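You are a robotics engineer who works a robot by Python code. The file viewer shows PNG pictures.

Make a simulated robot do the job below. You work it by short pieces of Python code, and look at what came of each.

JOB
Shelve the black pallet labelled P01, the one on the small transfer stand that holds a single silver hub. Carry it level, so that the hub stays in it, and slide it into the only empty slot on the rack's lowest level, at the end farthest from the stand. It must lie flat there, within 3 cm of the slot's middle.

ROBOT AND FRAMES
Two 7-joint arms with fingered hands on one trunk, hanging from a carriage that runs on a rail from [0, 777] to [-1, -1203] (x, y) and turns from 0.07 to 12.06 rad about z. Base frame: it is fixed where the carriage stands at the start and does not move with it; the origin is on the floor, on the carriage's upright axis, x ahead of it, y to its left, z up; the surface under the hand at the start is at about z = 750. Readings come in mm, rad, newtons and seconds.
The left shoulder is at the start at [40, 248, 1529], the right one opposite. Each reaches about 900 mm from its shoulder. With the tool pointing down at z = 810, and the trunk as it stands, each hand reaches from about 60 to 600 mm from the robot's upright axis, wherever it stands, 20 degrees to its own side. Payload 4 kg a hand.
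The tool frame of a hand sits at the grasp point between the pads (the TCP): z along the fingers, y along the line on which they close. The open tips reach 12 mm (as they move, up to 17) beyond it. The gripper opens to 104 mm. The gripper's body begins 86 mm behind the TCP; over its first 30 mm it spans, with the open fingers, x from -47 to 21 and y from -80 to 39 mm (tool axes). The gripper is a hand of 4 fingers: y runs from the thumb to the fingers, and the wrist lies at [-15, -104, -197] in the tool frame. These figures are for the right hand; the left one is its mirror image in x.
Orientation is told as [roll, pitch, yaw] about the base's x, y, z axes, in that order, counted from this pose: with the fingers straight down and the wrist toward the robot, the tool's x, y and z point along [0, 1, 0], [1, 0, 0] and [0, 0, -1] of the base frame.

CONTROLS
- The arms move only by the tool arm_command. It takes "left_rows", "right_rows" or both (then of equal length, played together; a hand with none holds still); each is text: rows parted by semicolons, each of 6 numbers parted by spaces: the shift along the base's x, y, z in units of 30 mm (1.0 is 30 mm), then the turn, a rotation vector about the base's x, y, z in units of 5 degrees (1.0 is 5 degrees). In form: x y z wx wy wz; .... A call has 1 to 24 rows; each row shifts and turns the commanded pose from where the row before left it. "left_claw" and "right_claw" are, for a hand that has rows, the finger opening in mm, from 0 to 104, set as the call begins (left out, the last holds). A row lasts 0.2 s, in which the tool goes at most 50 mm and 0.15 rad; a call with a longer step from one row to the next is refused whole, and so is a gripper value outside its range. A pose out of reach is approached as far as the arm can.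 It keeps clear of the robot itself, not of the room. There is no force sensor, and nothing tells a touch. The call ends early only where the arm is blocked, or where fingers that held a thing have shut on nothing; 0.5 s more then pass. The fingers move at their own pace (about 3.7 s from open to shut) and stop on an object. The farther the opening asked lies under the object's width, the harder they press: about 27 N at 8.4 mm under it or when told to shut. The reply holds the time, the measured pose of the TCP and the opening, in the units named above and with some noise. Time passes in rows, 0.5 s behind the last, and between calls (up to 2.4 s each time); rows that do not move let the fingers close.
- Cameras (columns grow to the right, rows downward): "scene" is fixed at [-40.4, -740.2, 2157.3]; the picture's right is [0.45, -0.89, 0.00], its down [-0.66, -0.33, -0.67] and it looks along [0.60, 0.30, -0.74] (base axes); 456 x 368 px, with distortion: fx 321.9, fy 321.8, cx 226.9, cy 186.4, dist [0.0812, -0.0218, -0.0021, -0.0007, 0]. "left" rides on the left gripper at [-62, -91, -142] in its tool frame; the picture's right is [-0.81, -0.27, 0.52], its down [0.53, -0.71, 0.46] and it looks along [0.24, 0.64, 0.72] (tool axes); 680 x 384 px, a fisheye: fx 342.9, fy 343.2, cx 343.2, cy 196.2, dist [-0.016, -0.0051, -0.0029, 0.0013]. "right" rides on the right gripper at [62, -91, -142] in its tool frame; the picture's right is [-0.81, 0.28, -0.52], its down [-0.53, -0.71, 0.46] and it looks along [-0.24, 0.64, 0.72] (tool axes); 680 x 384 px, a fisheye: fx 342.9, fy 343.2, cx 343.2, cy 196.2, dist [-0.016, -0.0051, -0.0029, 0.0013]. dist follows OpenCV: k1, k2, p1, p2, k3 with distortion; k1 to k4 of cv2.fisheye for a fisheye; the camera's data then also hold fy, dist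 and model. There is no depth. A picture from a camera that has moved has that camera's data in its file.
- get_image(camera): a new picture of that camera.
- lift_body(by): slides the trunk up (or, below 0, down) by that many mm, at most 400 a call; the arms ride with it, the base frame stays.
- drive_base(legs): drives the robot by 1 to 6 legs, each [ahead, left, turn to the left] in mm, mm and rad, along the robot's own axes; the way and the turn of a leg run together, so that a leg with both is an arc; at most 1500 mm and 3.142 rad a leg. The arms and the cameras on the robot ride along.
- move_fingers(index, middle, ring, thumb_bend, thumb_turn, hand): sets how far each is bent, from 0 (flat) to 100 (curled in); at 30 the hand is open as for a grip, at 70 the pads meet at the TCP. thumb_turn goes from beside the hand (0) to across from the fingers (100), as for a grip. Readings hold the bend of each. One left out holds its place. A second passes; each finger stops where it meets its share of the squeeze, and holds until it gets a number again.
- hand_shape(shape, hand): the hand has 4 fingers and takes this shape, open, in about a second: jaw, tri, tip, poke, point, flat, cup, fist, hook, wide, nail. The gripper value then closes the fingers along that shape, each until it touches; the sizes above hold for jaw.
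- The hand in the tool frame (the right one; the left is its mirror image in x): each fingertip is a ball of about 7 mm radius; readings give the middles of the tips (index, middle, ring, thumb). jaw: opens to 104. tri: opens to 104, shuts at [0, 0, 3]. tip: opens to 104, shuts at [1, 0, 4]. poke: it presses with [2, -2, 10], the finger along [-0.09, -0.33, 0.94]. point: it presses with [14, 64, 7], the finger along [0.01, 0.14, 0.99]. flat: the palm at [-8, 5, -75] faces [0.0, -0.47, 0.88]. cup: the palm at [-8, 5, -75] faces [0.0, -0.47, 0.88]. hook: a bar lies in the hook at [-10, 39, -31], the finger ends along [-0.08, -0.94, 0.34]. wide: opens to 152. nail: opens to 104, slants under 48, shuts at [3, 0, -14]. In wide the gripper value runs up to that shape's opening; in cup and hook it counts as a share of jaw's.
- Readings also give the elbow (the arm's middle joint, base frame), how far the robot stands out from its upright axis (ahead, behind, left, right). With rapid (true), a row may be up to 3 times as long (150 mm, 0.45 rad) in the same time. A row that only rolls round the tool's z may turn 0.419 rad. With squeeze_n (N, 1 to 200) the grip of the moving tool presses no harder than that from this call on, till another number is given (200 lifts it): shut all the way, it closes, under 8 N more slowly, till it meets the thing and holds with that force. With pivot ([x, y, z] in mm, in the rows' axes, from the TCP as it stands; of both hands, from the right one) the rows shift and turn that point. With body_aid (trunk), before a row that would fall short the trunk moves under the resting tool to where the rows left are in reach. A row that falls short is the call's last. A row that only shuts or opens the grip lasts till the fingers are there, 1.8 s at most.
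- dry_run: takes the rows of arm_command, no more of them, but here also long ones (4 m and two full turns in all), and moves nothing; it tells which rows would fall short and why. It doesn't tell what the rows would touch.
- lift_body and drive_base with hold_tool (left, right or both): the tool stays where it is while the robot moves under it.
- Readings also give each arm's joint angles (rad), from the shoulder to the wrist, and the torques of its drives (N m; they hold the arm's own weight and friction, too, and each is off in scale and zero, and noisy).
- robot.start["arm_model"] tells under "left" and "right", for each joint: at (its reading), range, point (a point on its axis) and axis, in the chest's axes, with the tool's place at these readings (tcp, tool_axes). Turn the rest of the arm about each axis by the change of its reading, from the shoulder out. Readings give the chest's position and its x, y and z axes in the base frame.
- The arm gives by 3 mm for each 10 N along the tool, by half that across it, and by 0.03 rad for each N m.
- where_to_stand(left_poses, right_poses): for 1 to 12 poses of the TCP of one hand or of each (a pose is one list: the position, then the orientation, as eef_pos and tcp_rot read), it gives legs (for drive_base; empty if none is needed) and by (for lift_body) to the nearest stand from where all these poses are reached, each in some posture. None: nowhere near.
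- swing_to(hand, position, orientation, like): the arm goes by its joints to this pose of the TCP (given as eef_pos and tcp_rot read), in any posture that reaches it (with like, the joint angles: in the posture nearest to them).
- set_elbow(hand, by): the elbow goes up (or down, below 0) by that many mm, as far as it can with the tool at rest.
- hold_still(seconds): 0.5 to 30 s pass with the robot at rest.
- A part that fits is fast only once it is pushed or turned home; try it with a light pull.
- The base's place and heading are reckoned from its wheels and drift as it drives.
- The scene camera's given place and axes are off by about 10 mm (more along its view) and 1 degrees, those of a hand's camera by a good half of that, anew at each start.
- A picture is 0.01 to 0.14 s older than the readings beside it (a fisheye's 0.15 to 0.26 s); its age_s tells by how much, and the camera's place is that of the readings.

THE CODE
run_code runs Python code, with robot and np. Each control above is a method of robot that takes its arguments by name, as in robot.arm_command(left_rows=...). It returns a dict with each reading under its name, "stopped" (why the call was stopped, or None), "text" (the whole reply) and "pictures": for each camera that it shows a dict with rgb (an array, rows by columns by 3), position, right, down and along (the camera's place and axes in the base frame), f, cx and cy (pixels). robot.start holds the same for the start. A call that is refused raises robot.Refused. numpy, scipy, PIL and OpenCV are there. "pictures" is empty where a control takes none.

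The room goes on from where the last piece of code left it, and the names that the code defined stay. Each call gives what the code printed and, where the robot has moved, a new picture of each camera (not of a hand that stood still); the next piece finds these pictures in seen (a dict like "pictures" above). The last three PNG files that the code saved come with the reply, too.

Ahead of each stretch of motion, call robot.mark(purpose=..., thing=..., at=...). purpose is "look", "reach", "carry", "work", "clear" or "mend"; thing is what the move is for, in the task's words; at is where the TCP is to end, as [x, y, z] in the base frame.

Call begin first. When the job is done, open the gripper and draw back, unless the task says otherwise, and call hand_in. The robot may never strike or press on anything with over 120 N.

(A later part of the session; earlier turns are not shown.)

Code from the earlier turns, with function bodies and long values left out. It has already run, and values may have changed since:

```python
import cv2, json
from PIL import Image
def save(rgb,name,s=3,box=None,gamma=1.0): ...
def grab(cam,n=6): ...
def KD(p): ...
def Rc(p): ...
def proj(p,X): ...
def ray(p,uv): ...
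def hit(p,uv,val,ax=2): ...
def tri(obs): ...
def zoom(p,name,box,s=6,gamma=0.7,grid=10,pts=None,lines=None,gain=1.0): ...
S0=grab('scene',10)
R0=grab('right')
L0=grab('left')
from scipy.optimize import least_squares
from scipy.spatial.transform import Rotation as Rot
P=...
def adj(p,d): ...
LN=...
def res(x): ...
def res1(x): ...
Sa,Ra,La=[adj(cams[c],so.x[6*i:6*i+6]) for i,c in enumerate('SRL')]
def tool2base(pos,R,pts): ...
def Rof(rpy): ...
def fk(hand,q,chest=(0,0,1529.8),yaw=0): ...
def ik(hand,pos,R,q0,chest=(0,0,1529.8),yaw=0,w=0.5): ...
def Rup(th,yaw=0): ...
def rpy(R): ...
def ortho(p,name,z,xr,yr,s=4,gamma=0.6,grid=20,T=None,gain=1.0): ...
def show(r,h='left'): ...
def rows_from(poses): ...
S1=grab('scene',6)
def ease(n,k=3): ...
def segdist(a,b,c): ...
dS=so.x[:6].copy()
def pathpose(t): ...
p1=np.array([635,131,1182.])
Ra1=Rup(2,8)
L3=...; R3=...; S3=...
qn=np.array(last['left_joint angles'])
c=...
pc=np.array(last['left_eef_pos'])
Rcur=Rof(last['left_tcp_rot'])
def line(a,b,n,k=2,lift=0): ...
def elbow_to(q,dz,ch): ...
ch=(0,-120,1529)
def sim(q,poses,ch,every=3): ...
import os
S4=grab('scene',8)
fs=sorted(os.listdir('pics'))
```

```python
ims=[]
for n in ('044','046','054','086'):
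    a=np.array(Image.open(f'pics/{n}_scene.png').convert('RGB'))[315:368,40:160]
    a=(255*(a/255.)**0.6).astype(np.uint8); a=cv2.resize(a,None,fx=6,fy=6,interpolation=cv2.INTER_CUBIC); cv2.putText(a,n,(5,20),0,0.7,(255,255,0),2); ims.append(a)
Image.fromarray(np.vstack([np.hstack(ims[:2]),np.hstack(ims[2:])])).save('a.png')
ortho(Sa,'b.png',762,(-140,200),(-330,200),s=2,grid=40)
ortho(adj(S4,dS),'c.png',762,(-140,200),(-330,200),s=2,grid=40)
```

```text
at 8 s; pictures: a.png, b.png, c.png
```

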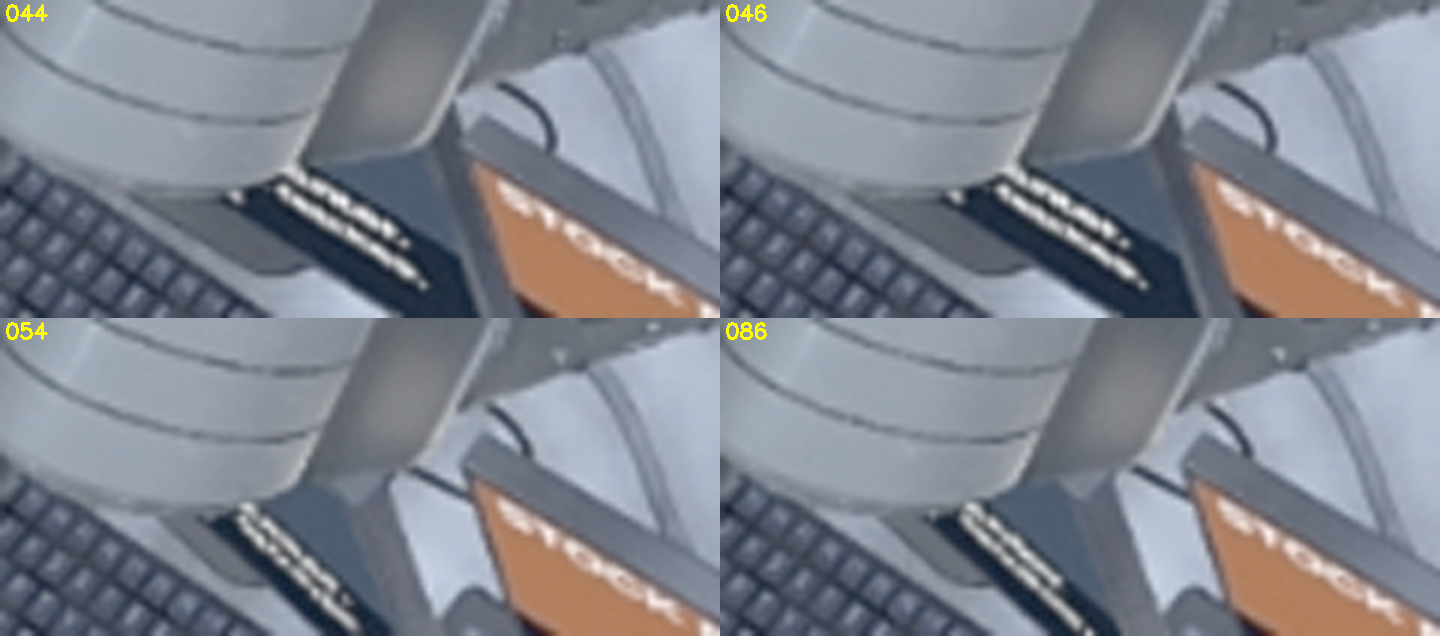

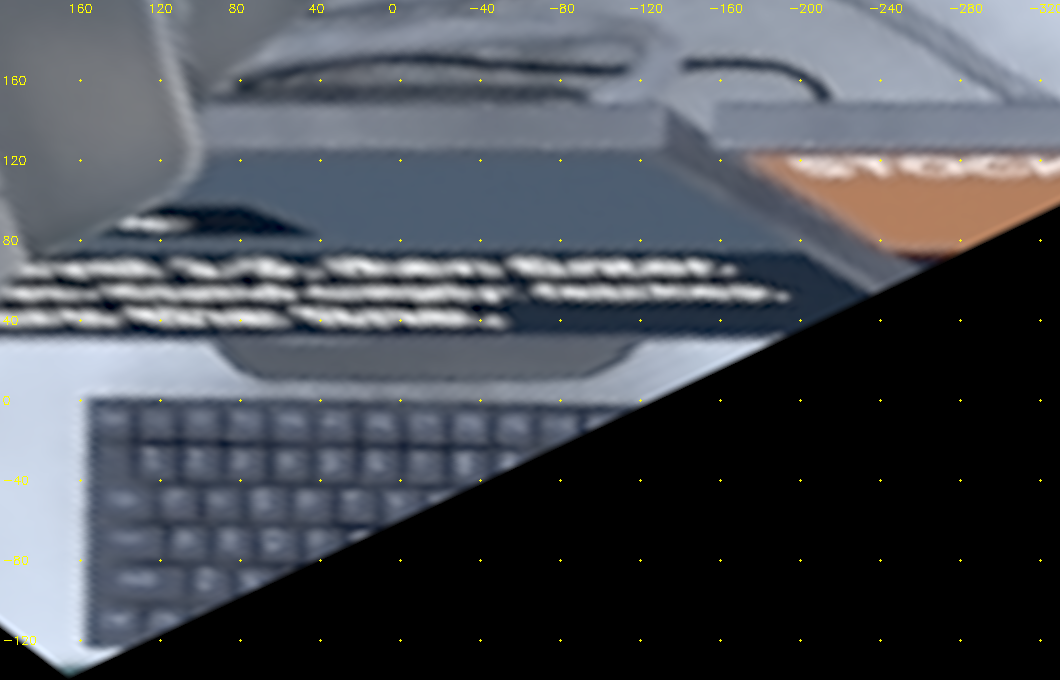

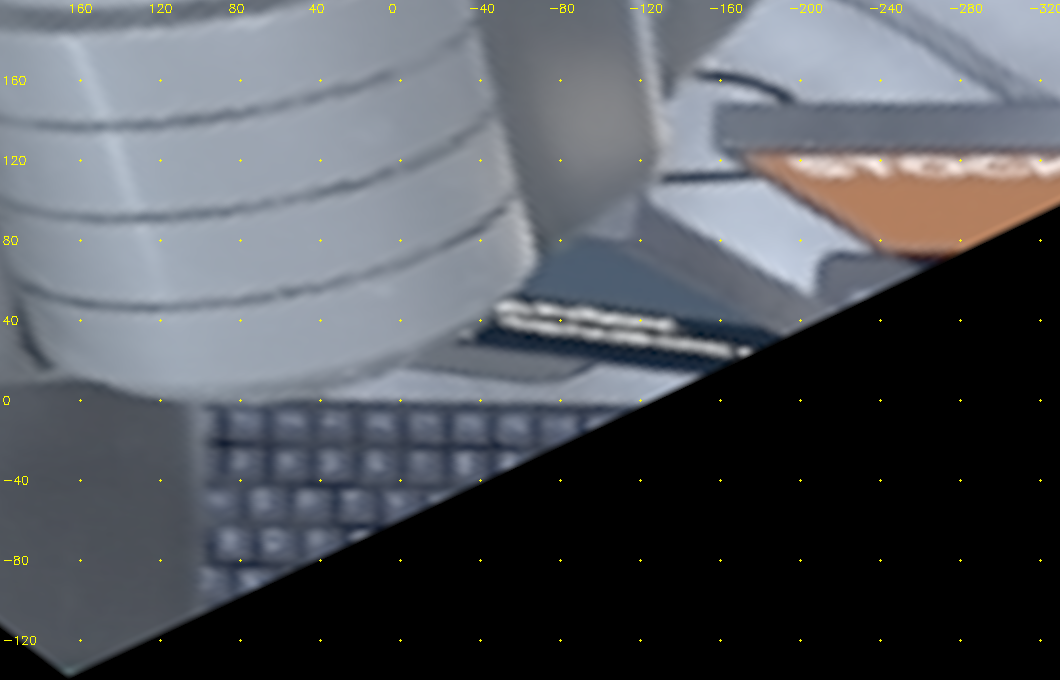

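```python
def simbody(q,ch0,ch1,n=8):
    p,R,_=fk('left',q,ch0); mm=[]
    for t in np.linspace(0,1,n+1)[1:]:
        chh=np.array(ch0)+(np.array(ch1)-ch0)*t; q,e=ik('left',p,R,q,chh); pts=fk('left',q,chh)[2]
        mm.append(min(segdist(pts[3][:2],pts[4][:2],c),segdist(pts[4][:2],pts[5][:2],c)).round())
    print('  body',ch1,q.round(2),pts[3].round(),mm); return q
g=(np.array([748,147,1160]),Rup(8,8)); w=(np.array([545,100,1200]),Rup(8,8))
path=line((pc,Rcur),(p1,Ra1),6)+line((p1,Ra1),g,6)[1:]+line(g,w,6)[1:]
print('A'); q=simbody(qn,ch,(0,-120,1629))
for dz in (-30,-40):
    print(dz); sim(elbow_to(q,dz,(0,-120,1629)),path,(0,-120,1629),3)
print('B'); q=simbody(qn,ch,(0,-120,1609)); q=simbody(q,(0,-120,1609),(0,-260,1609)); sim(q,path,(0,-260,1609),3)
print('C'); q=simbody(qn,ch,(0,-300,1529)); sim(q,path,(0,-300,1529),3)
```

```text
A
  body (0, -120, 1629) [ 0.22  0.49 -0.66  1.74 -0.23 -1.06 -1.43] [ 127.  263. 1345.] [np.float64(72.0), np.float64(74.0), np.float64(77.0), np.float64(79.0), np.float64(81.0), np.float64(83.0), np.float64(85.0), np.float64(87.0)]
-30
   [ 589.  125. 1206.] [ 0.08  0.26 -0.41  1.73 -0.31 -0.99 -1.7 ] 0.0 [  93.  200. 1315.] mast 137.0
   [ 612.  128. 1194.] [ 0.15  0.36 -0.52  1.63 -0.31 -0.9  -1.89] 0.0 [ 112.  229. 1327.] mast 108.0
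   [ 635.  131. 1182.] [ 0.23  0.45 -0.63  1.53 -0.29 -0.8  -2.09] 0.0 [ 133.  254. 1343.] mast 77.0
   [ 692.  139. 1171.] [ 0.37  0.36 -0.63  1.25 -0.36 -0.65 -2.06] 0.0 [ 175.  225. 1349.] mast 75.0
   [ 748.  147. 1160.] [ 0.54  0.23 -0.61  0.88 -0.53 -0.45 -1.94] 0.0 [ 225.  185. 1367.] mast 93.0
   [ 646.  124. 1180.] [ 0.22  0.38 -0.61  1.44 -0.5  -0.7  -1.98] 0.0 [ 133.  233. 1335.] mast 92.0
   [ 545.  100. 1200.] [-0.04  0.46 -0.61  1.8  -0.6  -0.86 -1.95] 0.0 [  54.  257. 1330.] mast 139.0
-40
   [ 589.  125. 1206.] [ 0.02  0.08 -0.25  1.73 -0.36 -0.93 -1.9 ] 0.0 [  75.  147. 1306.] mast 171.0
   [ 612.  128. 1194.] [ 0.07  0.21 -0.35  1.63 -0.34 -0.85 -2.08] 0.0 [  92.  186. 1313.] mast 139.0
   [ 635.  131. 1182.] [ 0.15  0.33 -0.46  1.53 -0.32 -0.76 -2.27] 0.0 [ 114.  220. 1325.] mast 104.0
   [ 692.  139. 1171.] [ 0.3   0.26 -0.46  1.25 -0.38 -0.61 -2.23] 0.0 [ 161.  198. 1334.] mast 99.0
   [ 748.  147. 1160.] [ 0.49  0.15 -0.41  0.88 -0.56 -0.41 -2.11] 0.0 [ 217.  165. 1358.] mast 113.0
   [ 646.  124. 1180.] [ 0.15  0.26 -0.43  1.44 -0.52 -0.64 -2.17] 0.0 [ 115.  198. 1320.] mast 120.0
   [ 545.  100. 1200.] [-0.14  0.3  -0.43  1.8  -0.62 -0.76 -2.15] 0.0 [  25.  211. 1314.] mast 165.0
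B
  body (0, -120, 1609) [ 0.23  0.5  -0.65  1.79 -0.2  -1.1  -1.46] [ 130.  267. 1328.] [np.float64(72.0), np.float64(74.0), np.float64(75.0), np.float64(77.0), np.float64(79.0), np.float64(80.0), np.float64(82.0), np.float64(84.0)]
  body (0, -260, 1609) [ 0.13  0.79 -0.5   1.79  0.04 -0.88 -1.49] [  98.  209. 1376.] [np.float64(88.0), np.float64(93.0), np.float64(97.0), np.float64(102.0), np.float64(107.0), np.float64(112.0), np.float64(117.0), np.float64(123.0)]
   [ 589.  125. 1206.] [ 0.14  0.79 -0.51  1.78  0.04 -0.88 -1.5 ] 0.0 [ 100.  208. 1375.] mast 123.0
   [ 612.  128. 1194.] [ 0.22  0.83 -0.63  1.67 -0.01 -0.76 -1.71] 0.0 [ 115.  215. 1387.] mast 108.0
   [ 635.  131. 1182.] [ 0.32  0.85 -0.77  1.55 -0.05 -0.64 -1.94] 0.0 [ 133.  219. 1398.] mast 91.0
   [ 692.  139. 1171.] [ 0.45  0.71 -0.78  1.27 -0.1  -0.5  -1.98] 0.0 [ 172.  183. 1384.] mast 99.0
   [ 748.  147. 1160.] [ 0.6   0.53 -0.77  0.9  -0.21 -0.31 -1.98] 0.0 [ 222.  133. 1381.] mast 133.0
   [ 646.  124. 1180.] [ 0.26  0.75 -0.67  1.48 -0.27 -0.56 -1.87] 0.0 [ 128.  195. 1373.] mast 111.0
   [ 545.  100. 1200.] [-0.05  0.9  -0.58  1.86 -0.4  -0.73 -1.73] 0.0 [  56.  231. 1392.] mast 144.0
C
  body (0, -300, 1529) [ 0.1   0.92 -0.33  1.92  0.26 -0.96 -1.62] [  90.  199. 1327.] [np.float64(77.0), np.float64(83.0), np.float64(90.0), np.float64(98.0), np.float64(105.0), np.float64(113.0), np.float64(120.0), np.float64(128.0)]
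   [ 589.  125. 1206.] [ 0.11  0.91 -0.34  1.92  0.26 -0.96 -1.62] 0.0 [  92.  198. 1326.] mast 129.0
   [ 612.  128. 1194.] [ 0.18  0.96 -0.47  1.82  0.22 -0.83 -1.87] 0.0 [ 102.  207. 1340.] mast 115.0
   [ 635.  131. 1182.] [ 0.27  1.   -0.6   1.71  0.2  -0.69 -2.14] 0.0 [ 116.  212. 1353.] mast 99.0
   [ 692.  139. 1171.] [ 0.42  0.85 -0.65  1.46  0.18 -0.58 -2.22] 0.0 [ 156.  180. 1332.] mast 102.0
   [ 748.  147. 1160.] [ 0.58  0.7  -0.7   1.14  0.17 -0.43 -2.29] 0.0 [ 203.  142. 1324.] mast 125.0
   [ 646.  124. 1180.] [ 0.22  0.89 -0.53  1.66  0.01 -0.62 -2.09] 0.0 [ 113.  191. 1325.] mast 115.0
   [ 545.  100. 1200.] [-0.17  1.05 -0.34  2.04 -0.14 -0.75 -1.87] 0.0 [  41.  225. 1357.] mast 149.0
at 8 s; pictures: none, as the robot has not moved
```

```python
robot.mark(purpose="mend",thing="left elbow clear of the monitor and the mast, on the way to pallet P01",at=[589,125,1206])
r=robot.lift_body(by=100,hold_tool='left'); show(r); last=r
q=np.array(r['left_joint angles']); ch=tuple(r['chest position'])
for dz in (-35,-40,-43):
    print(dz); sim(elbow_to(q,dz,ch),path,ch,6)
```

```text
t 9.7 stopped None
  eef_pos [587.8, 125.5, 1206.1]
  tcp_rot [1.311, 1.051, -1.22]
  opening 51.5
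  bend [50.0, 50.0, 50.0, 50.0, 100.0]
  fingertips [[-6.2, 33.2, 4.1], [10.2, 32.9, 3.9], [27.1, 33.4, -0.5], [0.2, -34.5, 3.4]]
  joint angles [0.215, 0.487, -0.667, 1.733, -0.232, -1.054, -1.429]
  joint torques [10.69, 1.97, 3.97, 6.48, -0.5, 0.4, 0.09]
  elbow [125.1, 263.1, 1347.7]
  base [-1.9, -119.3, -0.0] chest [-0.0, -122.5, 1629.1] right [535.4, -252.0, 1399.8]
-35
   [ 589.  125. 1206.] [ 0.05  0.2  -0.35  1.73 -0.33 -0.97 -1.78] 0.0 [  85.  179. 1311.] mast 151.0
   [ 635.  131. 1182.] [ 0.2   0.41 -0.56  1.53 -0.3  -0.79 -2.16] 0.0 [ 125.  240. 1336.] mast 88.0
   [ 748.  147. 1160.] [ 0.52  0.2  -0.53  0.88 -0.54 -0.43 -2.01] 0.0 [ 221.  176. 1363.] mast 101.0
   [ 545.  100. 1200.] [-0.08  0.4  -0.53  1.8  -0.61 -0.82 -2.03] 0.0 [  41.  239. 1323.] mast 150.0
-40
   [ 589.  125. 1206.] [ 0.01  0.08 -0.25  1.73 -0.35 -0.93 -1.91] 0.0 [  74.  145. 1306.] mast 172.0
   [ 635.  131. 1182.] [ 0.15  0.33 -0.45  1.53 -0.31 -0.76 -2.28] 0.0 [ 113.  218. 1325.] mast 105.0
   [ 748.  147. 1160.] [ 0.49  0.15 -0.41  0.88 -0.56 -0.4  -2.12] 0.0 [ 217.  163. 1358.] mast 114.0
   [ 545.  100. 1200.] [-0.14  0.3  -0.42  1.8  -0.61 -0.75 -2.16] 0.0 [  23.  208. 1314.] mast 167.0
-43
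   [ 589.  125. 1206.] [-0.    0.   -0.18  1.73 -0.37 -0.9  -2.  ] 0.0 [  69.  121. 1305.] mast 185.0
   [ 635.  131. 1182.] [ 0.12  0.27 -0.38  1.53 -0.32 -0.74 -2.36] 0.0 [ 107.  202. 1319.] mast 117.0
   [ 748.  147. 1160.] [ 0.48  0.12 -0.32  0.88 -0.56 -0.38 -2.21] 0.0 [ 214.  153. 1355.] mast 123.0
   [ 545.  100. 1200.] [-0.17  0.22 -0.36  1.8  -0.61 -0.71 -2.25] 0.0 [  13.  186. 1310.] mast 177.0
at 10 s; pictures: scene, right
```

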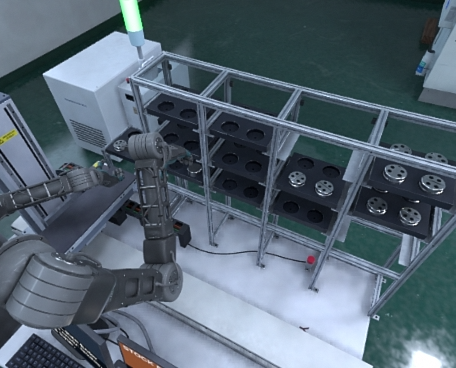

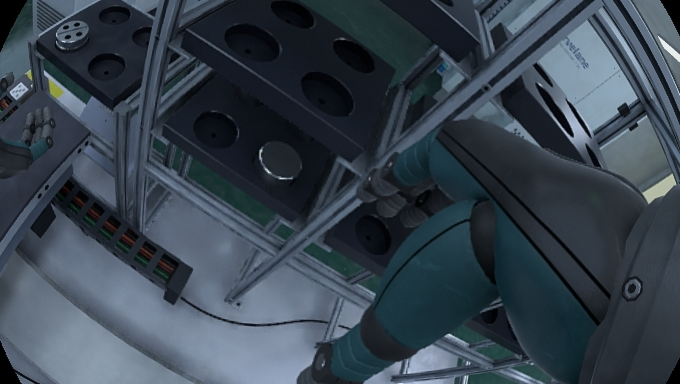

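```python
r=robot.set_elbow(hand='left',by=-41); show(r); last=r
q=np.array(r['left_joint angles']); ch=tuple(r['chest position'])
sim(q,path,ch,3)
if r['stopped'] is None and r['left_elbow'][1]<165:
    robot.mark(purpose="reach",thing="black pallet P01 on the transfer stand",at=[745,147,1160])
    cur=(np.array(r['left_eef_pos']),Rof(r['left_tcp_rot']))
    poses=line(cur,(np.array([645,132,1178.]),Rup(2,8)),9)
    r=robot.arm_command(left_rows=rows_from(poses)); show(r); last=r; cur=poses[-1]
    print(np.degrees(Rot.from_matrix(Rof(r['left_tcp_rot'])@cur[1].T).as_rotvec()))
    L5=grab('left',8);R5=grab('right',8);S5=grab('scene')
    zoom(L5,'a.png',(200,60,600,384),s=4,grid=20,gamma=0.55)
    zoom(R5,'b.png',(0,0,190,190),s=6,grid=10,gamma=0.55)
    ortho(adj(S5,dS),'c.png',762,(-140,200),(-330,260),s=2,grid=40)
```

```text
t 10.9 stopped None
  eef_pos [586.0, 126.1, 1206.5]
  tcp_rot [1.313, 1.054, -1.223]
  opening 51.5
  bend [50.0, 50.0, 50.0, 50.0, 100.0]
  fingertips [[-6.2, 33.2, 4.1], [10.2, 32.9, 3.9], [27.1, 33.4, -0.5], [0.2, -34.5, 3.4]]
  joint angles [0.042, 0.187, -0.339, 1.735, -0.335, -0.965, -1.791]
  joint torques [9.72, 0.22, 1.15, 7.96, -0.42, 0.59, 0.12]
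  elbow [80.3, 176.8, 1308.0]
  base [-1.9, -119.3, -0.0] chest [-0.0, -122.4, 1629.2] right [535.3, -251.8, 1399.9]
   [ 589.  125. 1206.] [ 0.05  0.19 -0.34  1.73 -0.33 -0.96 -1.79] 0.0 [  84.  176. 1310.] mast 153.0
   [ 612.  128. 1194.] [ 0.11  0.3  -0.44  1.63 -0.32 -0.88 -1.98] 0.0 [ 102.  210. 1321.] mast 122.0
   [ 635.  131. 1182.] [ 0.19  0.4  -0.55  1.53 -0.3  -0.78 -2.17] 0.0 [ 124.  239. 1335.] mast 89.0
   [ 692.  139. 1171.] [ 0.34  0.32 -0.55  1.25 -0.37 -0.63 -2.13] 0.0 [ 168.  213. 1342.] mast 86.0
   [ 748.  147. 1160.] [ 0.51  0.2  -0.52  0.88 -0.54 -0.43 -2.02] 0.0 [ 221.  175. 1363.] mast 102.0
   [ 646.  124. 1180.] [ 0.19  0.33 -0.52  1.44 -0.51 -0.67 -2.06] 0.0 [ 124.  217. 1328.] mast 105.0
   [ 545.  100. 1200.] [-0.09  0.39 -0.52  1.8  -0.61 -0.81 -2.03] 0.0 [  40.  236. 1323.] mast 151.0
at 11 s; pictures: scene
```

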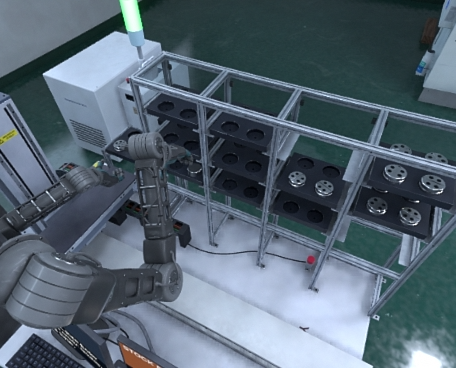

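```python
robot.mark(purpose="reach",thing="black pallet P01 on the transfer stand",at=[745,147,1160])
cur=(np.array([588,125.5,1206.]),Rof([1.312,1.052,-1.223]))
poses=line(cur,(np.array([645,128,1178.]),Rup(2,10)),9)
r=robot.arm_command(left_rows=rows_from(poses)); show(r); last=r; cur=poses[-1]
print(np.degrees(Rot.from_matrix(Rof(r['left_tcp_rot'])@cur[1].T).as_rotvec()))
L5=grab('left',8);R5=grab('right',8);S5=grab('scene')
zoom(L5,'a.png',(200,60,600,384),s=4,grid=20,gamma=0.55)
zoom(R5,'b.png',(0,0,190,190),s=6,grid=10,gamma=0.55)
ortho(adj(S5,dS),'c.png',762,(-140,200),(-330,260),s=2,grid=40)
q=np.array(r['left_joint angles']); ch=tuple(r['chest position'])
sim(q,line(cur,(g[0],Rup(8,10)),6),ch,2)
```

```text
t 13.2 stopped None
  eef_pos [644.6, 129.1, 1177.0]
  tcp_rot [-2.994, 1.535, 0.318]
  opening 51.5
  bend [50.0, 50.0, 50.0, 50.0, 100.0]
  fingertips [[-6.2, 33.2, 4.1], [10.2, 32.9, 3.9], [27.1, 33.4, -0.5], [0.2, -34.5, 3.4]]
  joint angles [0.237, 0.379, -0.585, 1.468, -0.342, -0.803, -2.114]
  joint torques [12.67, 2.33, 3.67, 6.4, -0.38, 0.44, 0.06]
  elbow [135.8, 228.3, 1335.6]
  base [-1.9, -119.3, -0.0] chest [-0.0, -122.4, 1629.3] right [535.4, -251.9, 1399.9]
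[ 0.302  0.023 -0.231]
   [ 645.  128. 1178.] [ 0.24  0.38 -0.58  1.47 -0.33 -0.8  -2.11] 0.0 [ 137.  230. 1336.] mast 91.0
   [ 671.  133. 1174.] [ 0.3   0.35 -0.58  1.35 -0.36 -0.73 -2.09] 0.0 [ 157.  220. 1340.] mast 89.0
   [ 722.  142. 1164.] [ 0.44  0.26 -0.57  1.05 -0.47 -0.57 -2.02] 0.0 [ 200.  192. 1353.] mast 94.0
   [ 748.  147. 1160.] [ 0.53  0.2  -0.56  0.86 -0.58 -0.47 -1.94] 0.0 [ 225.  174. 1365.] mast 104.0
at 13 s; pictures: scene, left, a.png, b.png, c.png
```

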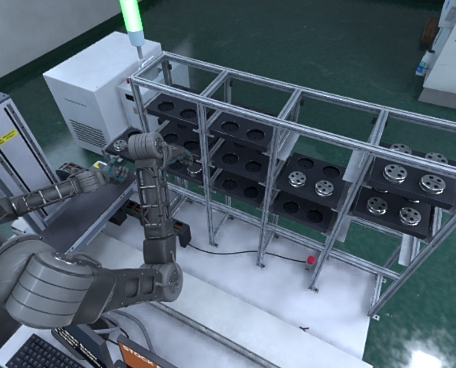

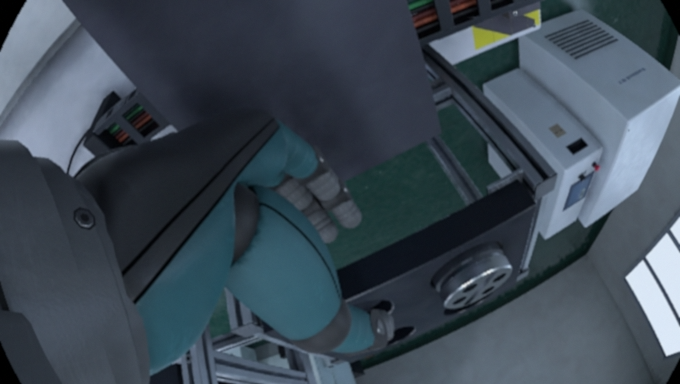

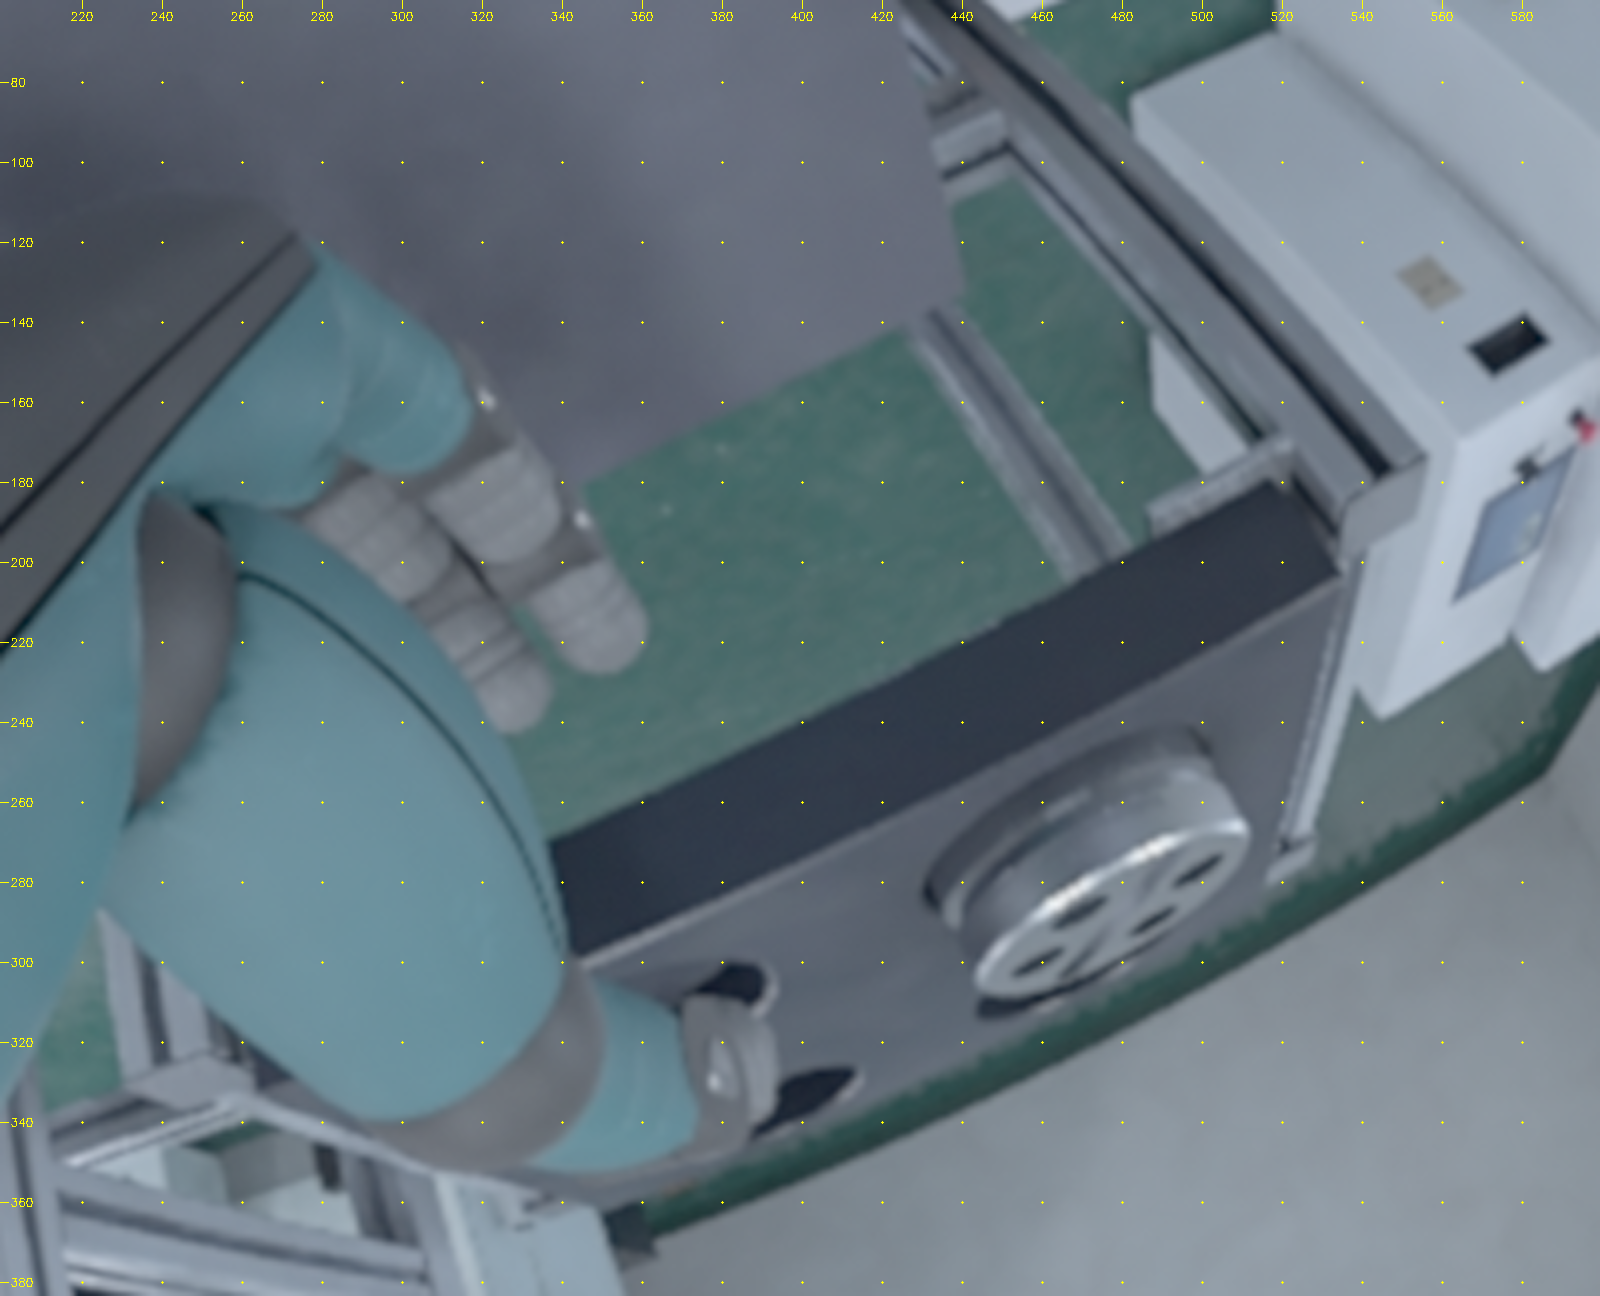

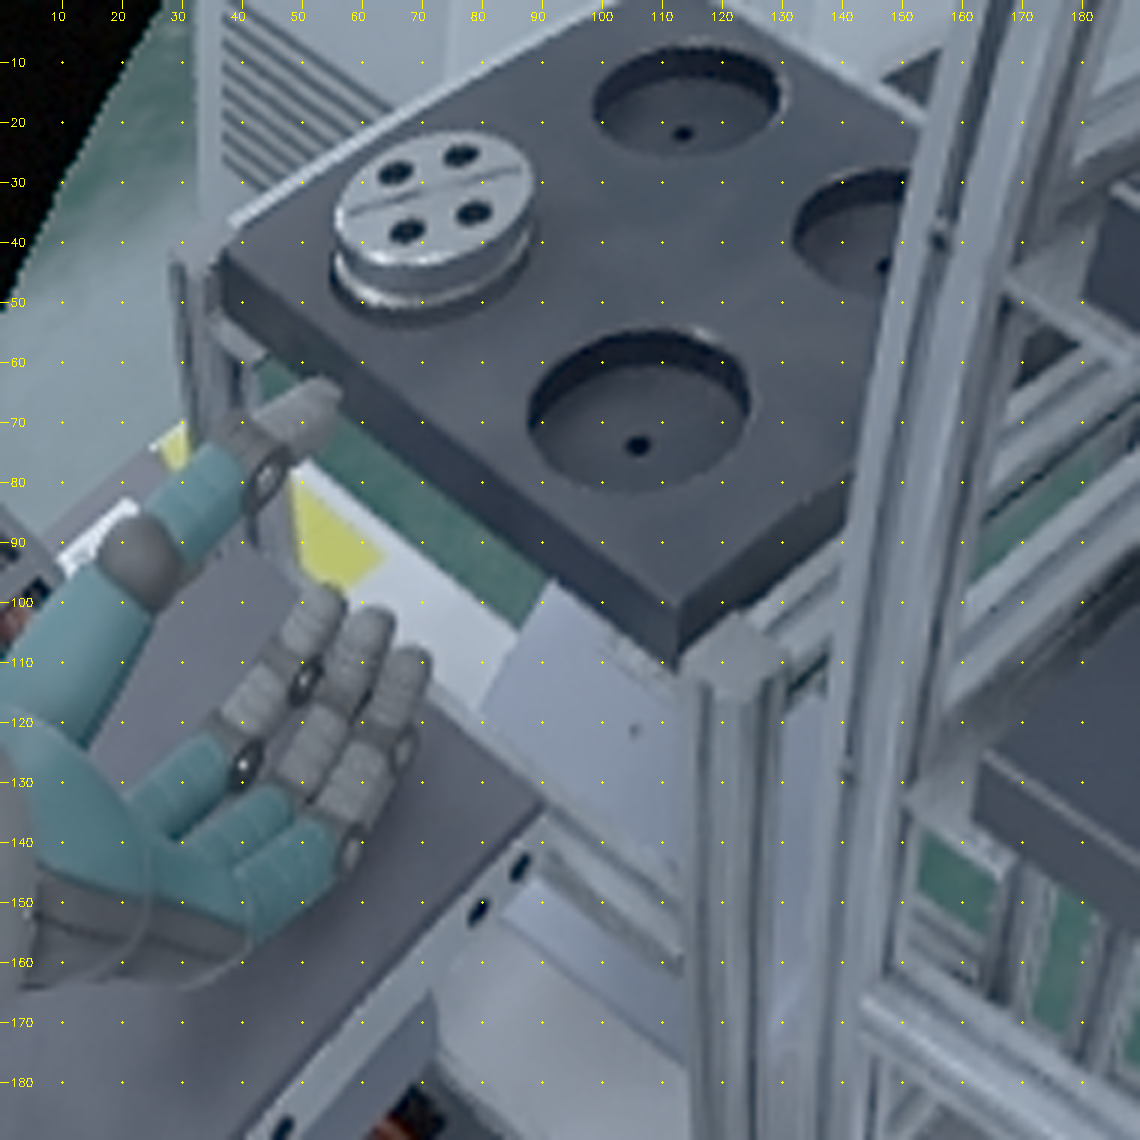

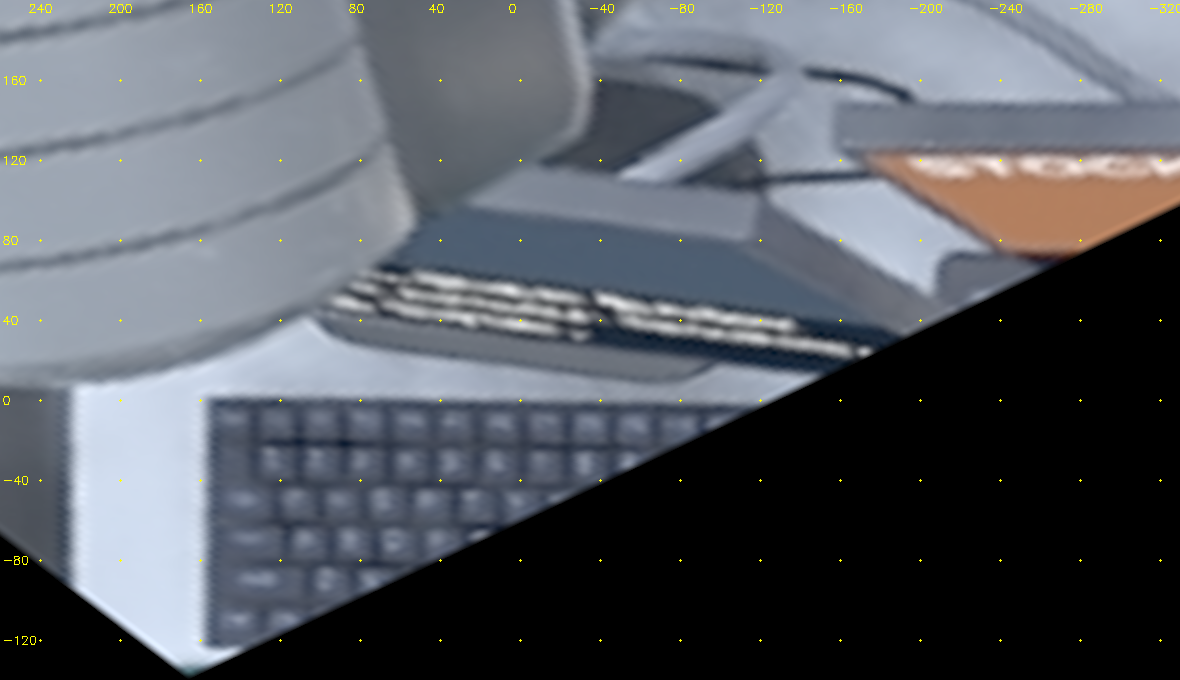

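```python
def adjc(p,d):
    # mount error in the camera's own axes
    C=Rc(p).T; U,_,Vt=np.linalg.svd(C); C=U@Vt
    q=dict(p); q['position']=p['position']+C@d[:3]; C2=C@Rot.from_rotvec(d[3:]).as_matrix()
    q['right'],q['down'],q['along']=C2.T; return q
V={'S':S0,'R':R0,'L':L0,'R3':R3,'R5':R5,'L3':L3,'L5':L5}
PP={k:dict(v) for k,v in P.items() if k not in('hub','blockb')}
PP['palTL'].update({'L3':(490.5,300.5),'L5':(534.5,203.5),'R5':(38,41)})
PP['palBL']={'R':(76.5,28.5),'L5':(517,179),'L3':(490,279),'R5':(37,52)}
PP['palTR']={'R':(193.5,93),'R3':(117.3,43.5),'R5':(113,100)}
PP['palBR']={'R':(190,108),'R3':(116.5,58.5),'R5':(112.3,111.5)}
PP['nrhole']={'R':(175,60.2),'R3':(110.9,20),'R5':(106,73.8),'S':(138,155)}
PP['flhole']['R5']=(113.5,21.8)
PP['frhole']={'R':(219.5,29.7),'R5':(147.5,43.6)}
PP['platFL'].update({'L3':(469.5,210.5),'L5':(441.5,134)})
PP['platFR']={'R':(152,133.5),'R3':(87.8,86),'R5':(90.3,133.5)}
PP['hubN']={'R5':(67.7,38),'R':(123.7,12.6),'L5':(470,287)}
PP['hubR']={'R5':(78.7,35),'R':(138.2,10),'L5':(459,300)}
PP['hubL']={'R5':(65.5,28.4),'L5':(499.5,277)}
PP['hubF']={'R5':(76.5,25.5),'L5':(488,290.5)}
PP['low1TL']={'R':(272.5,128.5),'R3':(177.5,66),'R5':(164,126)}
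PP['low1BL']={'R':(263.5,141),'R3':(173.5,78.5),'R5':(161.3,135.5)}
PP['spot']={'R':(147.5,120),'R3':(106,90),'R5':(105.3,121.2)}
PP['standrail'].update({'L5':(487,186),'L3':(467.5,269.5)})
t5=tool2base(last['left_eef_pos'],Rof(last['left_tcp_rot']),last['left_fingertips'])
KN=[('R5',t5[0],(52.8,101.3)),('R5',t5[1],(61.3,104.5)),('R5',t5[2],(68.3,111)),('L5',t5[0],(350.5,217)),('L5',t5[1],(327,232.5))]
nm=list(PP); vn=list(V)
X0=np.array([tri([(V[c_],uv) for c_,uv in PP[n].items()])[0] for n in nm])
def views(x):
    m={'S':x[:6],'R':x[6:12],'L':x[12:18]}
    return {v:adjc(V[v],m[v[0]]+(x[18+6*i:24+6*i] if v!='S' else 0)) for i,v in enumerate(vn)}
o=18+6*len(vn)
def res2(x):
    cs=views(x); X=dict(zip(nm,x[o:].reshape(-1,3))); r=[]
    for n in nm:
        for c_,uv in PP[n].items(): r+=list((proj(cs[c_],X[n])[0]-uv)/0.7)
    for c_,Xk,uv in KN: r+=list((proj(cs[c_],Xk)[0]-uv)/2.0)
    for c_,ax,a,b in LN:
        n=np.cross(ray(cs[c_],a),ray(cs[c_],b)); r.append(n[ax]/(1.0/330))
    r+=list(x[:3]/10)+list(x[3:6]/0.015)+list(x[6:9]/5)+list(x[9:12]/0.01)+list(x[12:15]/5)+list(x[15:18]/0.01)
    r+=list((x[18:o].reshape(-1,6)/np.array([1,1,1,.002,.002,.002])).ravel())
    r+=[(X['foot2'][0]-X['foot3'][0])/2,X['foot2'][2]-X['foot3'][2],X['foot2'][2]-X['foot1b'][2],X['platFL'][2]-X['platNR'][2],X['platFL'][2]-X['platFR'][2],X['palTL'][2]-X['palTR'][2],X['nrhole'][2]-X['flhole'][2],X['frhole'][2]-X['flhole'][2]]
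    return np.array(r)
s2=least_squares(res2,np.r_[np.zeros(o),X0.ravel()],x_scale='jac',loss='soft_l1',max_nfev=60)
print(s2.x[:o].reshape(-1,6)); print(s2.fun.round(1))
XX=dict(zip(nm,s2.x[o:].reshape(-1,3)))
for n in nm: print(n,XX[n].round(1))
VA=views(s2.x); mS,mR,mL=s2.x[:18].reshape(3,6)
R5t=Rof(last['left_tcp_rot']); p5=np.array(last['left_eef_pos'])
def hit_tool(p,uv,xt):
    d=ray(p,uv)@R5t; o_=(p['position']-p5)@R5t; return (o_+d*(xt-o_[0])/d[0]).round()
for nme,uv,xt in [('idx base',(24,137),-3),('mid base',(33,143),12),('ring base',(41,147),27),('thenar',(15,125),0),('thumb mcp low',(26,102),0),('thumb ip',(43,80),8),('thumb tip',(56,65),0),('ring pip',(58,143),35),('ring dip',(67,124),35),('idx pip',(40.5,127),2)]:
    print(nme,hit_tool(VA['R5'],uv,xt))
```

```text
[[ 2.607 11.22   4.056 -0.007 -0.004  0.003]
 [-2.55  -1.327  3.379  0.012 -0.001 -0.009]
 [-6.664 -3.902  0.536 -0.    -0.005 -0.003]
 [ 0.     0.     0.     0.     0.    -0.   ]
 [-0.143 -0.414  0.227  0.001  0.    -0.001]
 [-0.226  0.324 -0.124 -0.    -0.    -0.   ]
 [ 0.019  0.164 -0.148  0.    -0.001  0.   ]
 [ 0.032  0.171  0.037 -0.     0.     0.   ]
 [-0.404  0.044  0.339 -0.    -0.001  0.   ]
 [ 0.483 -0.54  -0.179  0.     0.    -0.   ]]
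[-0.4  0.4  0.2 -0.5  0.3  0.  -0.   0.2 -0.   0.   0.1 -0.7 -0.1  0.2 -0.1 -0.9  0.5 -0.6 -0.5  0.9 -0.  -2.4  0.9  0.3 -0.1  0.1  0.4 -0.2 -0.5  0.  -2.
  0.5 -0.1 -1.5 -0.8 -0.2  0.1  0.  -0.4  0.   0.4  0.  -0.   0.2  0.  -0.1 -0.1 -0.4 -0.   0.1 -0.2 -0.3  0.   0.1 -0.4 -0.2 -0.2  0.5 -0.4  3.6  0.8 -0.9
  0.3  1.8  0.3  0.8  0.4 -0.5 -0.1 -0.3 -0.4  0.2  0.4 -0.7  0.   0.4 -0.3 -0.  -0.3 -0.5  0.9  0.6  0.1  0.3  0.  -0.7 -0.   0.  -0.2  0.5 -0.2 -0.4  0.2
  0.5 -0.1 -0.   0.2  0.8 -0.1 -0.7 -0.1  0.1  0.1  0.1  0.1  0.   0.   0.2  0.1  0.4  0.3  0.2 -0.1 -0.1 -0.1 -0.  -0.1 -0.2 -0.1 -0.   0.   0.1  0.2  0.1
 -0.3 -0.3  0.6 -1.2 -0.5  1.9 -0.2 -0.1 -0.1  0.  -0.3 -0.1  0.5  0.1  0.5 -0.3 -0.1  0.2 -0.5  0.3  0.1 -0.   0.5 -0.6 -0.6 -0.3  1.8 -1.   0.   0.9  0.4
  0.3  0.   0.9  1.3 -1.6  0.3  1.1  0.4 -0.5 -0.3  0.2 -0.5 -0.3  0.7  1.2 -0.1 -0.9 -1.3 -0.8  0.1 -0.  -0.5 -0.3  0.   0.   0.   0.   0.  -0.  -0.1 -0.4
  0.2  0.4  0.1 -0.3 -0.2  0.3 -0.1 -0.2 -0.  -0.1  0.   0.2 -0.1  0.  -0.3  0.2  0.   0.2  0.  -0.2  0.2  0.  -0.4  0.   0.3 -0.  -0.3  0.1  0.5 -0.5 -0.2
  0.2  0.2 -0.1 -0.1 -0.   0.  -0.3 -0.1 -0.  -0.1  0. ]
foot2 [ 693.1 -301.4  749.2]
foot3 [ 693.2 -556.1  749.3]
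foot1b [878.1 -44.7 749.2]
platFL [ 674.9  217.7 1095.5]
platNR [ 229.    72.3 1095.8]
palTL [ 693.7  248.7 1171.2]
flhole [ 829.4  191.5 1160.3]
low1 [ 729.6 -105.6 1183.5]
rail2 [ 688.8  -63.6 1314. ]
mid1TL [ 689.6  -47.6 1340.6]
standrail [ 690.4  224.7 1145.7]
palBL [ 690.2  247.2 1151.3]
palTR [ 692.8   44.3 1171.2]
palBR [ 691.5   42.4 1149.5]
nrhole [ 730.1   99.  1160.2]
frhole [ 828.9   99.7 1160.4]
platFR [ 670.7   74.5 1095.6]
hubN [ 716.   184.2 1193.8]
hubR [ 732.2  174.5 1194.4]
hubL [ 727.9  207.7 1194.6]
hubF [ 744.6  198.1 1195.2]
low1TL [ 689.5  -50.9 1196.5]
low1BL [ 689.8  -49.6 1175.3]
spot [810.1 178.1 910.2]
idx base [ -3.  25. -71.]
mid base [ 12.  33. -68.]
ring base [ 27.  34. -67.]
thenar [  0. -15. -80.]
thumb mcp low [  0. -28. -53.]
thumb ip [  8. -42. -22.]
thumb tip [  0. -34.  12.]
ring pip [ 35.  56. -39.]
ring dip [ 35.  43. -13.]
idx pip [  2.  38. -40.]
at 13 s; pictures: none, as the robot has not moved
```

```python
from scipy.interpolate import PchipInterpolator as Pch
kx=[645,672,715,733,748]
fz=Pch(kx,[1178,1169.5,1169,1166,1162]); fth=Pch(kx,[2,2,3,5.5,8]); fy=Pch([645,748],[128,150])
poses=[cur]+[(np.array([x,fy(x),fz(x)]),Rup(float(fth(x)),10)) for x in (645+103*ease(12,3))[1:]]
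r=robot.arm_command(left_rows=rows_from(poses)); show(r); last=r; cur=poses[-1]
L6=adjc(grab('left',8),mL);R6=adjc(grab('right',8),mR); r6=r
zoom(L6,'a.png',(200,0,680,384),s=3,grid=20,gamma=0.55)
zoom(R6,'b.png',(0,0,190,160),s=6,grid=10,gamma=0.55)
```

```text
t 16.0 stopped None
  eef_pos [746.3, 149.8, 1161.7]
  tcp_rot [-3.136, 1.435, 0.18]
  opening 51.5
  bend [50.0, 50.0, 50.0, 50.0, 100.0]
  fingertips [[-6.2, 33.2, 4.1], [10.2, 32.9, 3.9], [27.1, 33.4, -0.5], [0.2, -34.5, 3.4]]
  joint angles [0.522, 0.199, -0.541, 0.88, -0.562, -0.473, -1.967]
  joint torques [16.26, 0.99, 2.03, 6.85, -0.25, 0.18, 0.01]
  elbow [224.1, 177.6, 1366.3]
  base [-1.9, -119.3, -0.0] chest [0.1, -122.5, 1629.0] right [535.5, -251.9, 1400.0]
at 16 s; pictures: scene, left, a.png, b.png
```

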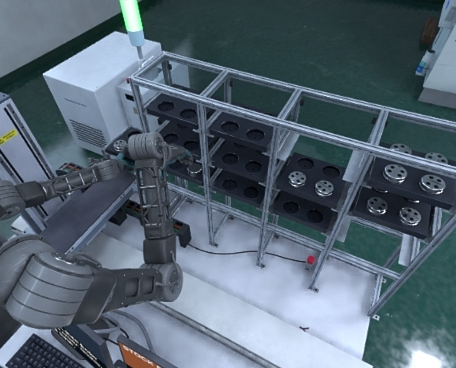

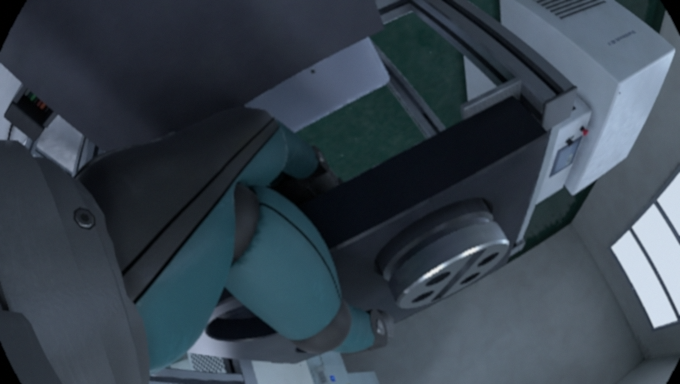

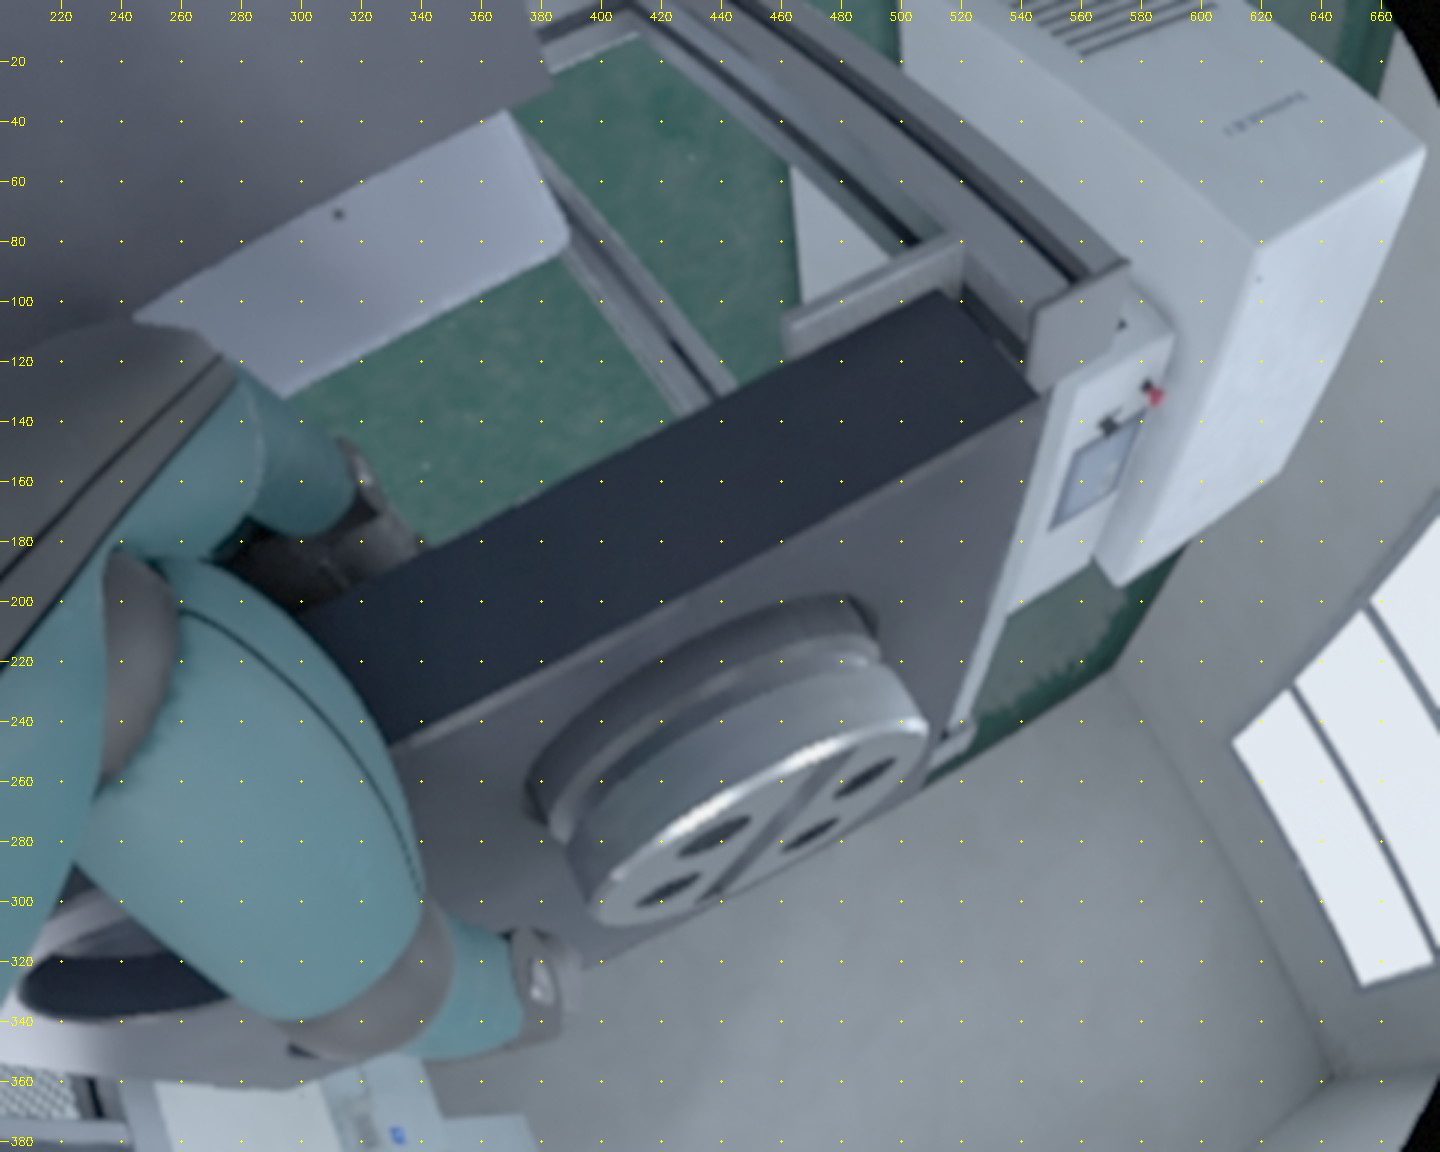

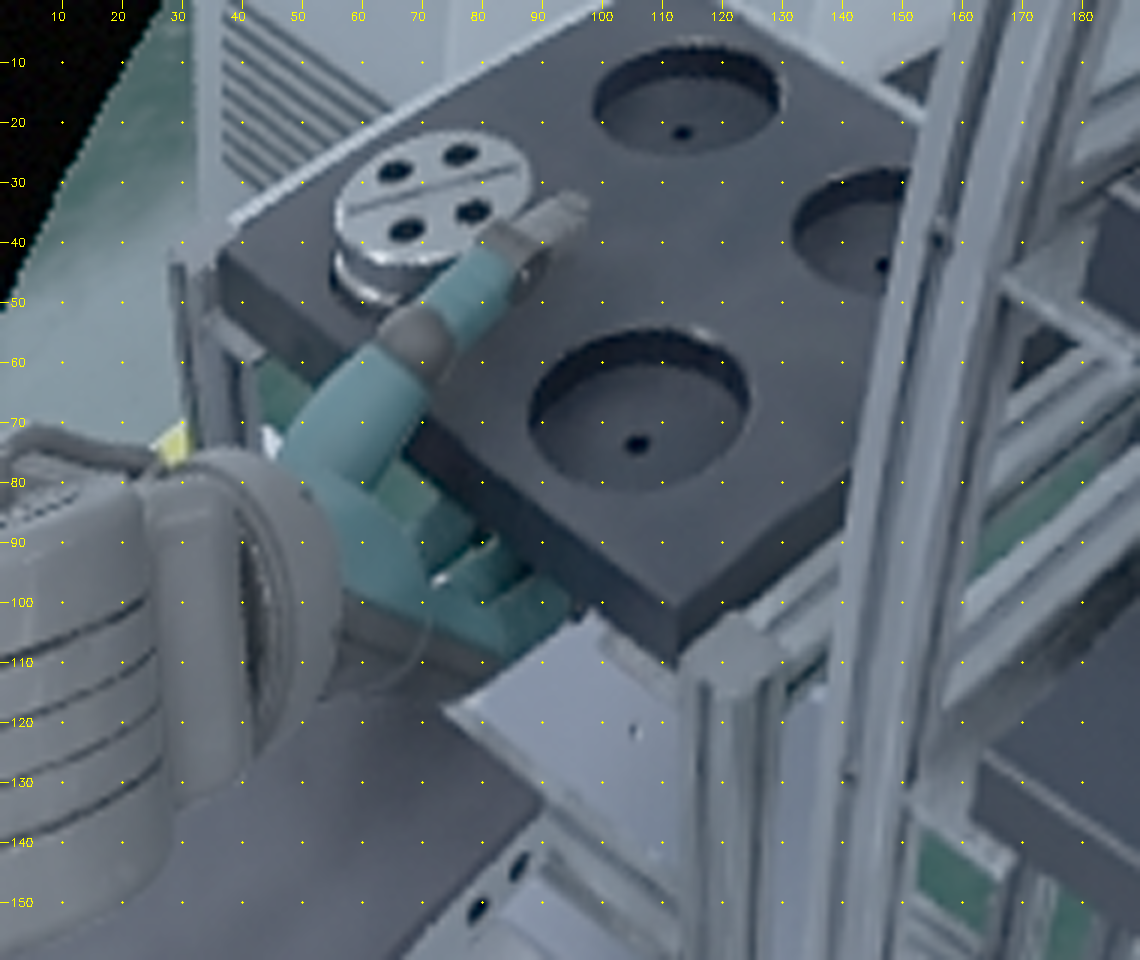

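```python
for n,uv in [('palTL',(547,132)),('palBL',(512.5,96)),('hubN',(438,278)),('hubR',(422.5,296)),('hubL',(487.5,259)),('hubF',(470,278))]: print(n,(proj(L6,XX[n])[0]-uv).round(1))
R6t=Rof(r6['left_tcp_rot']); p6=np.array(r6['left_eef_pos'])
f=lambda x:np.r_[proj(L6,tool2base(p6,R6t,[x[0],x[2],x[3]]))[0]-(381,326),proj(R6,tool2base(p6,R6t,[x[1],x[2],x[3]]))[0]-(87.5,45)]
x=least_squares(f,[-8,8,-38,-20]).x; print(x, tool2base(p6,R6t,[x[0],x[2],x[3]]))
print('mcp',tri([(L6,(322,325)),(R6,(68.5,58))]))
hubc=(XX['hubN']+XX['hubF']+XX['hubL']+XX['hubR'])/4; print(hubc,[np.linalg.norm((hit(L6,uv,1194.5)-hubc)[:2]).round(1) for uv in [(397,304),(509,242)]])
```

```text
palTL [-5.4  2.6]
palBL [-2.9  1.5]
hubN [-5.6  3.3]
hubR [-6.1  4.4]
hubL [-3.7  3.7]
hubF [-5.  5.]
[-13.14    7.428 -42.137 -20.6  ] [ 718.306  158.179 1200.67 ]
mcp (array([ 688.6,  144.3, 1196.5]), [array([-4.3, -2.7]), array([-0. , -1.2])])
[ 730.19   191.129 1194.503] [np.float64(25.5), np.float64(30.7)]
at 16 s; pictures: none, as the robot has not moved
```

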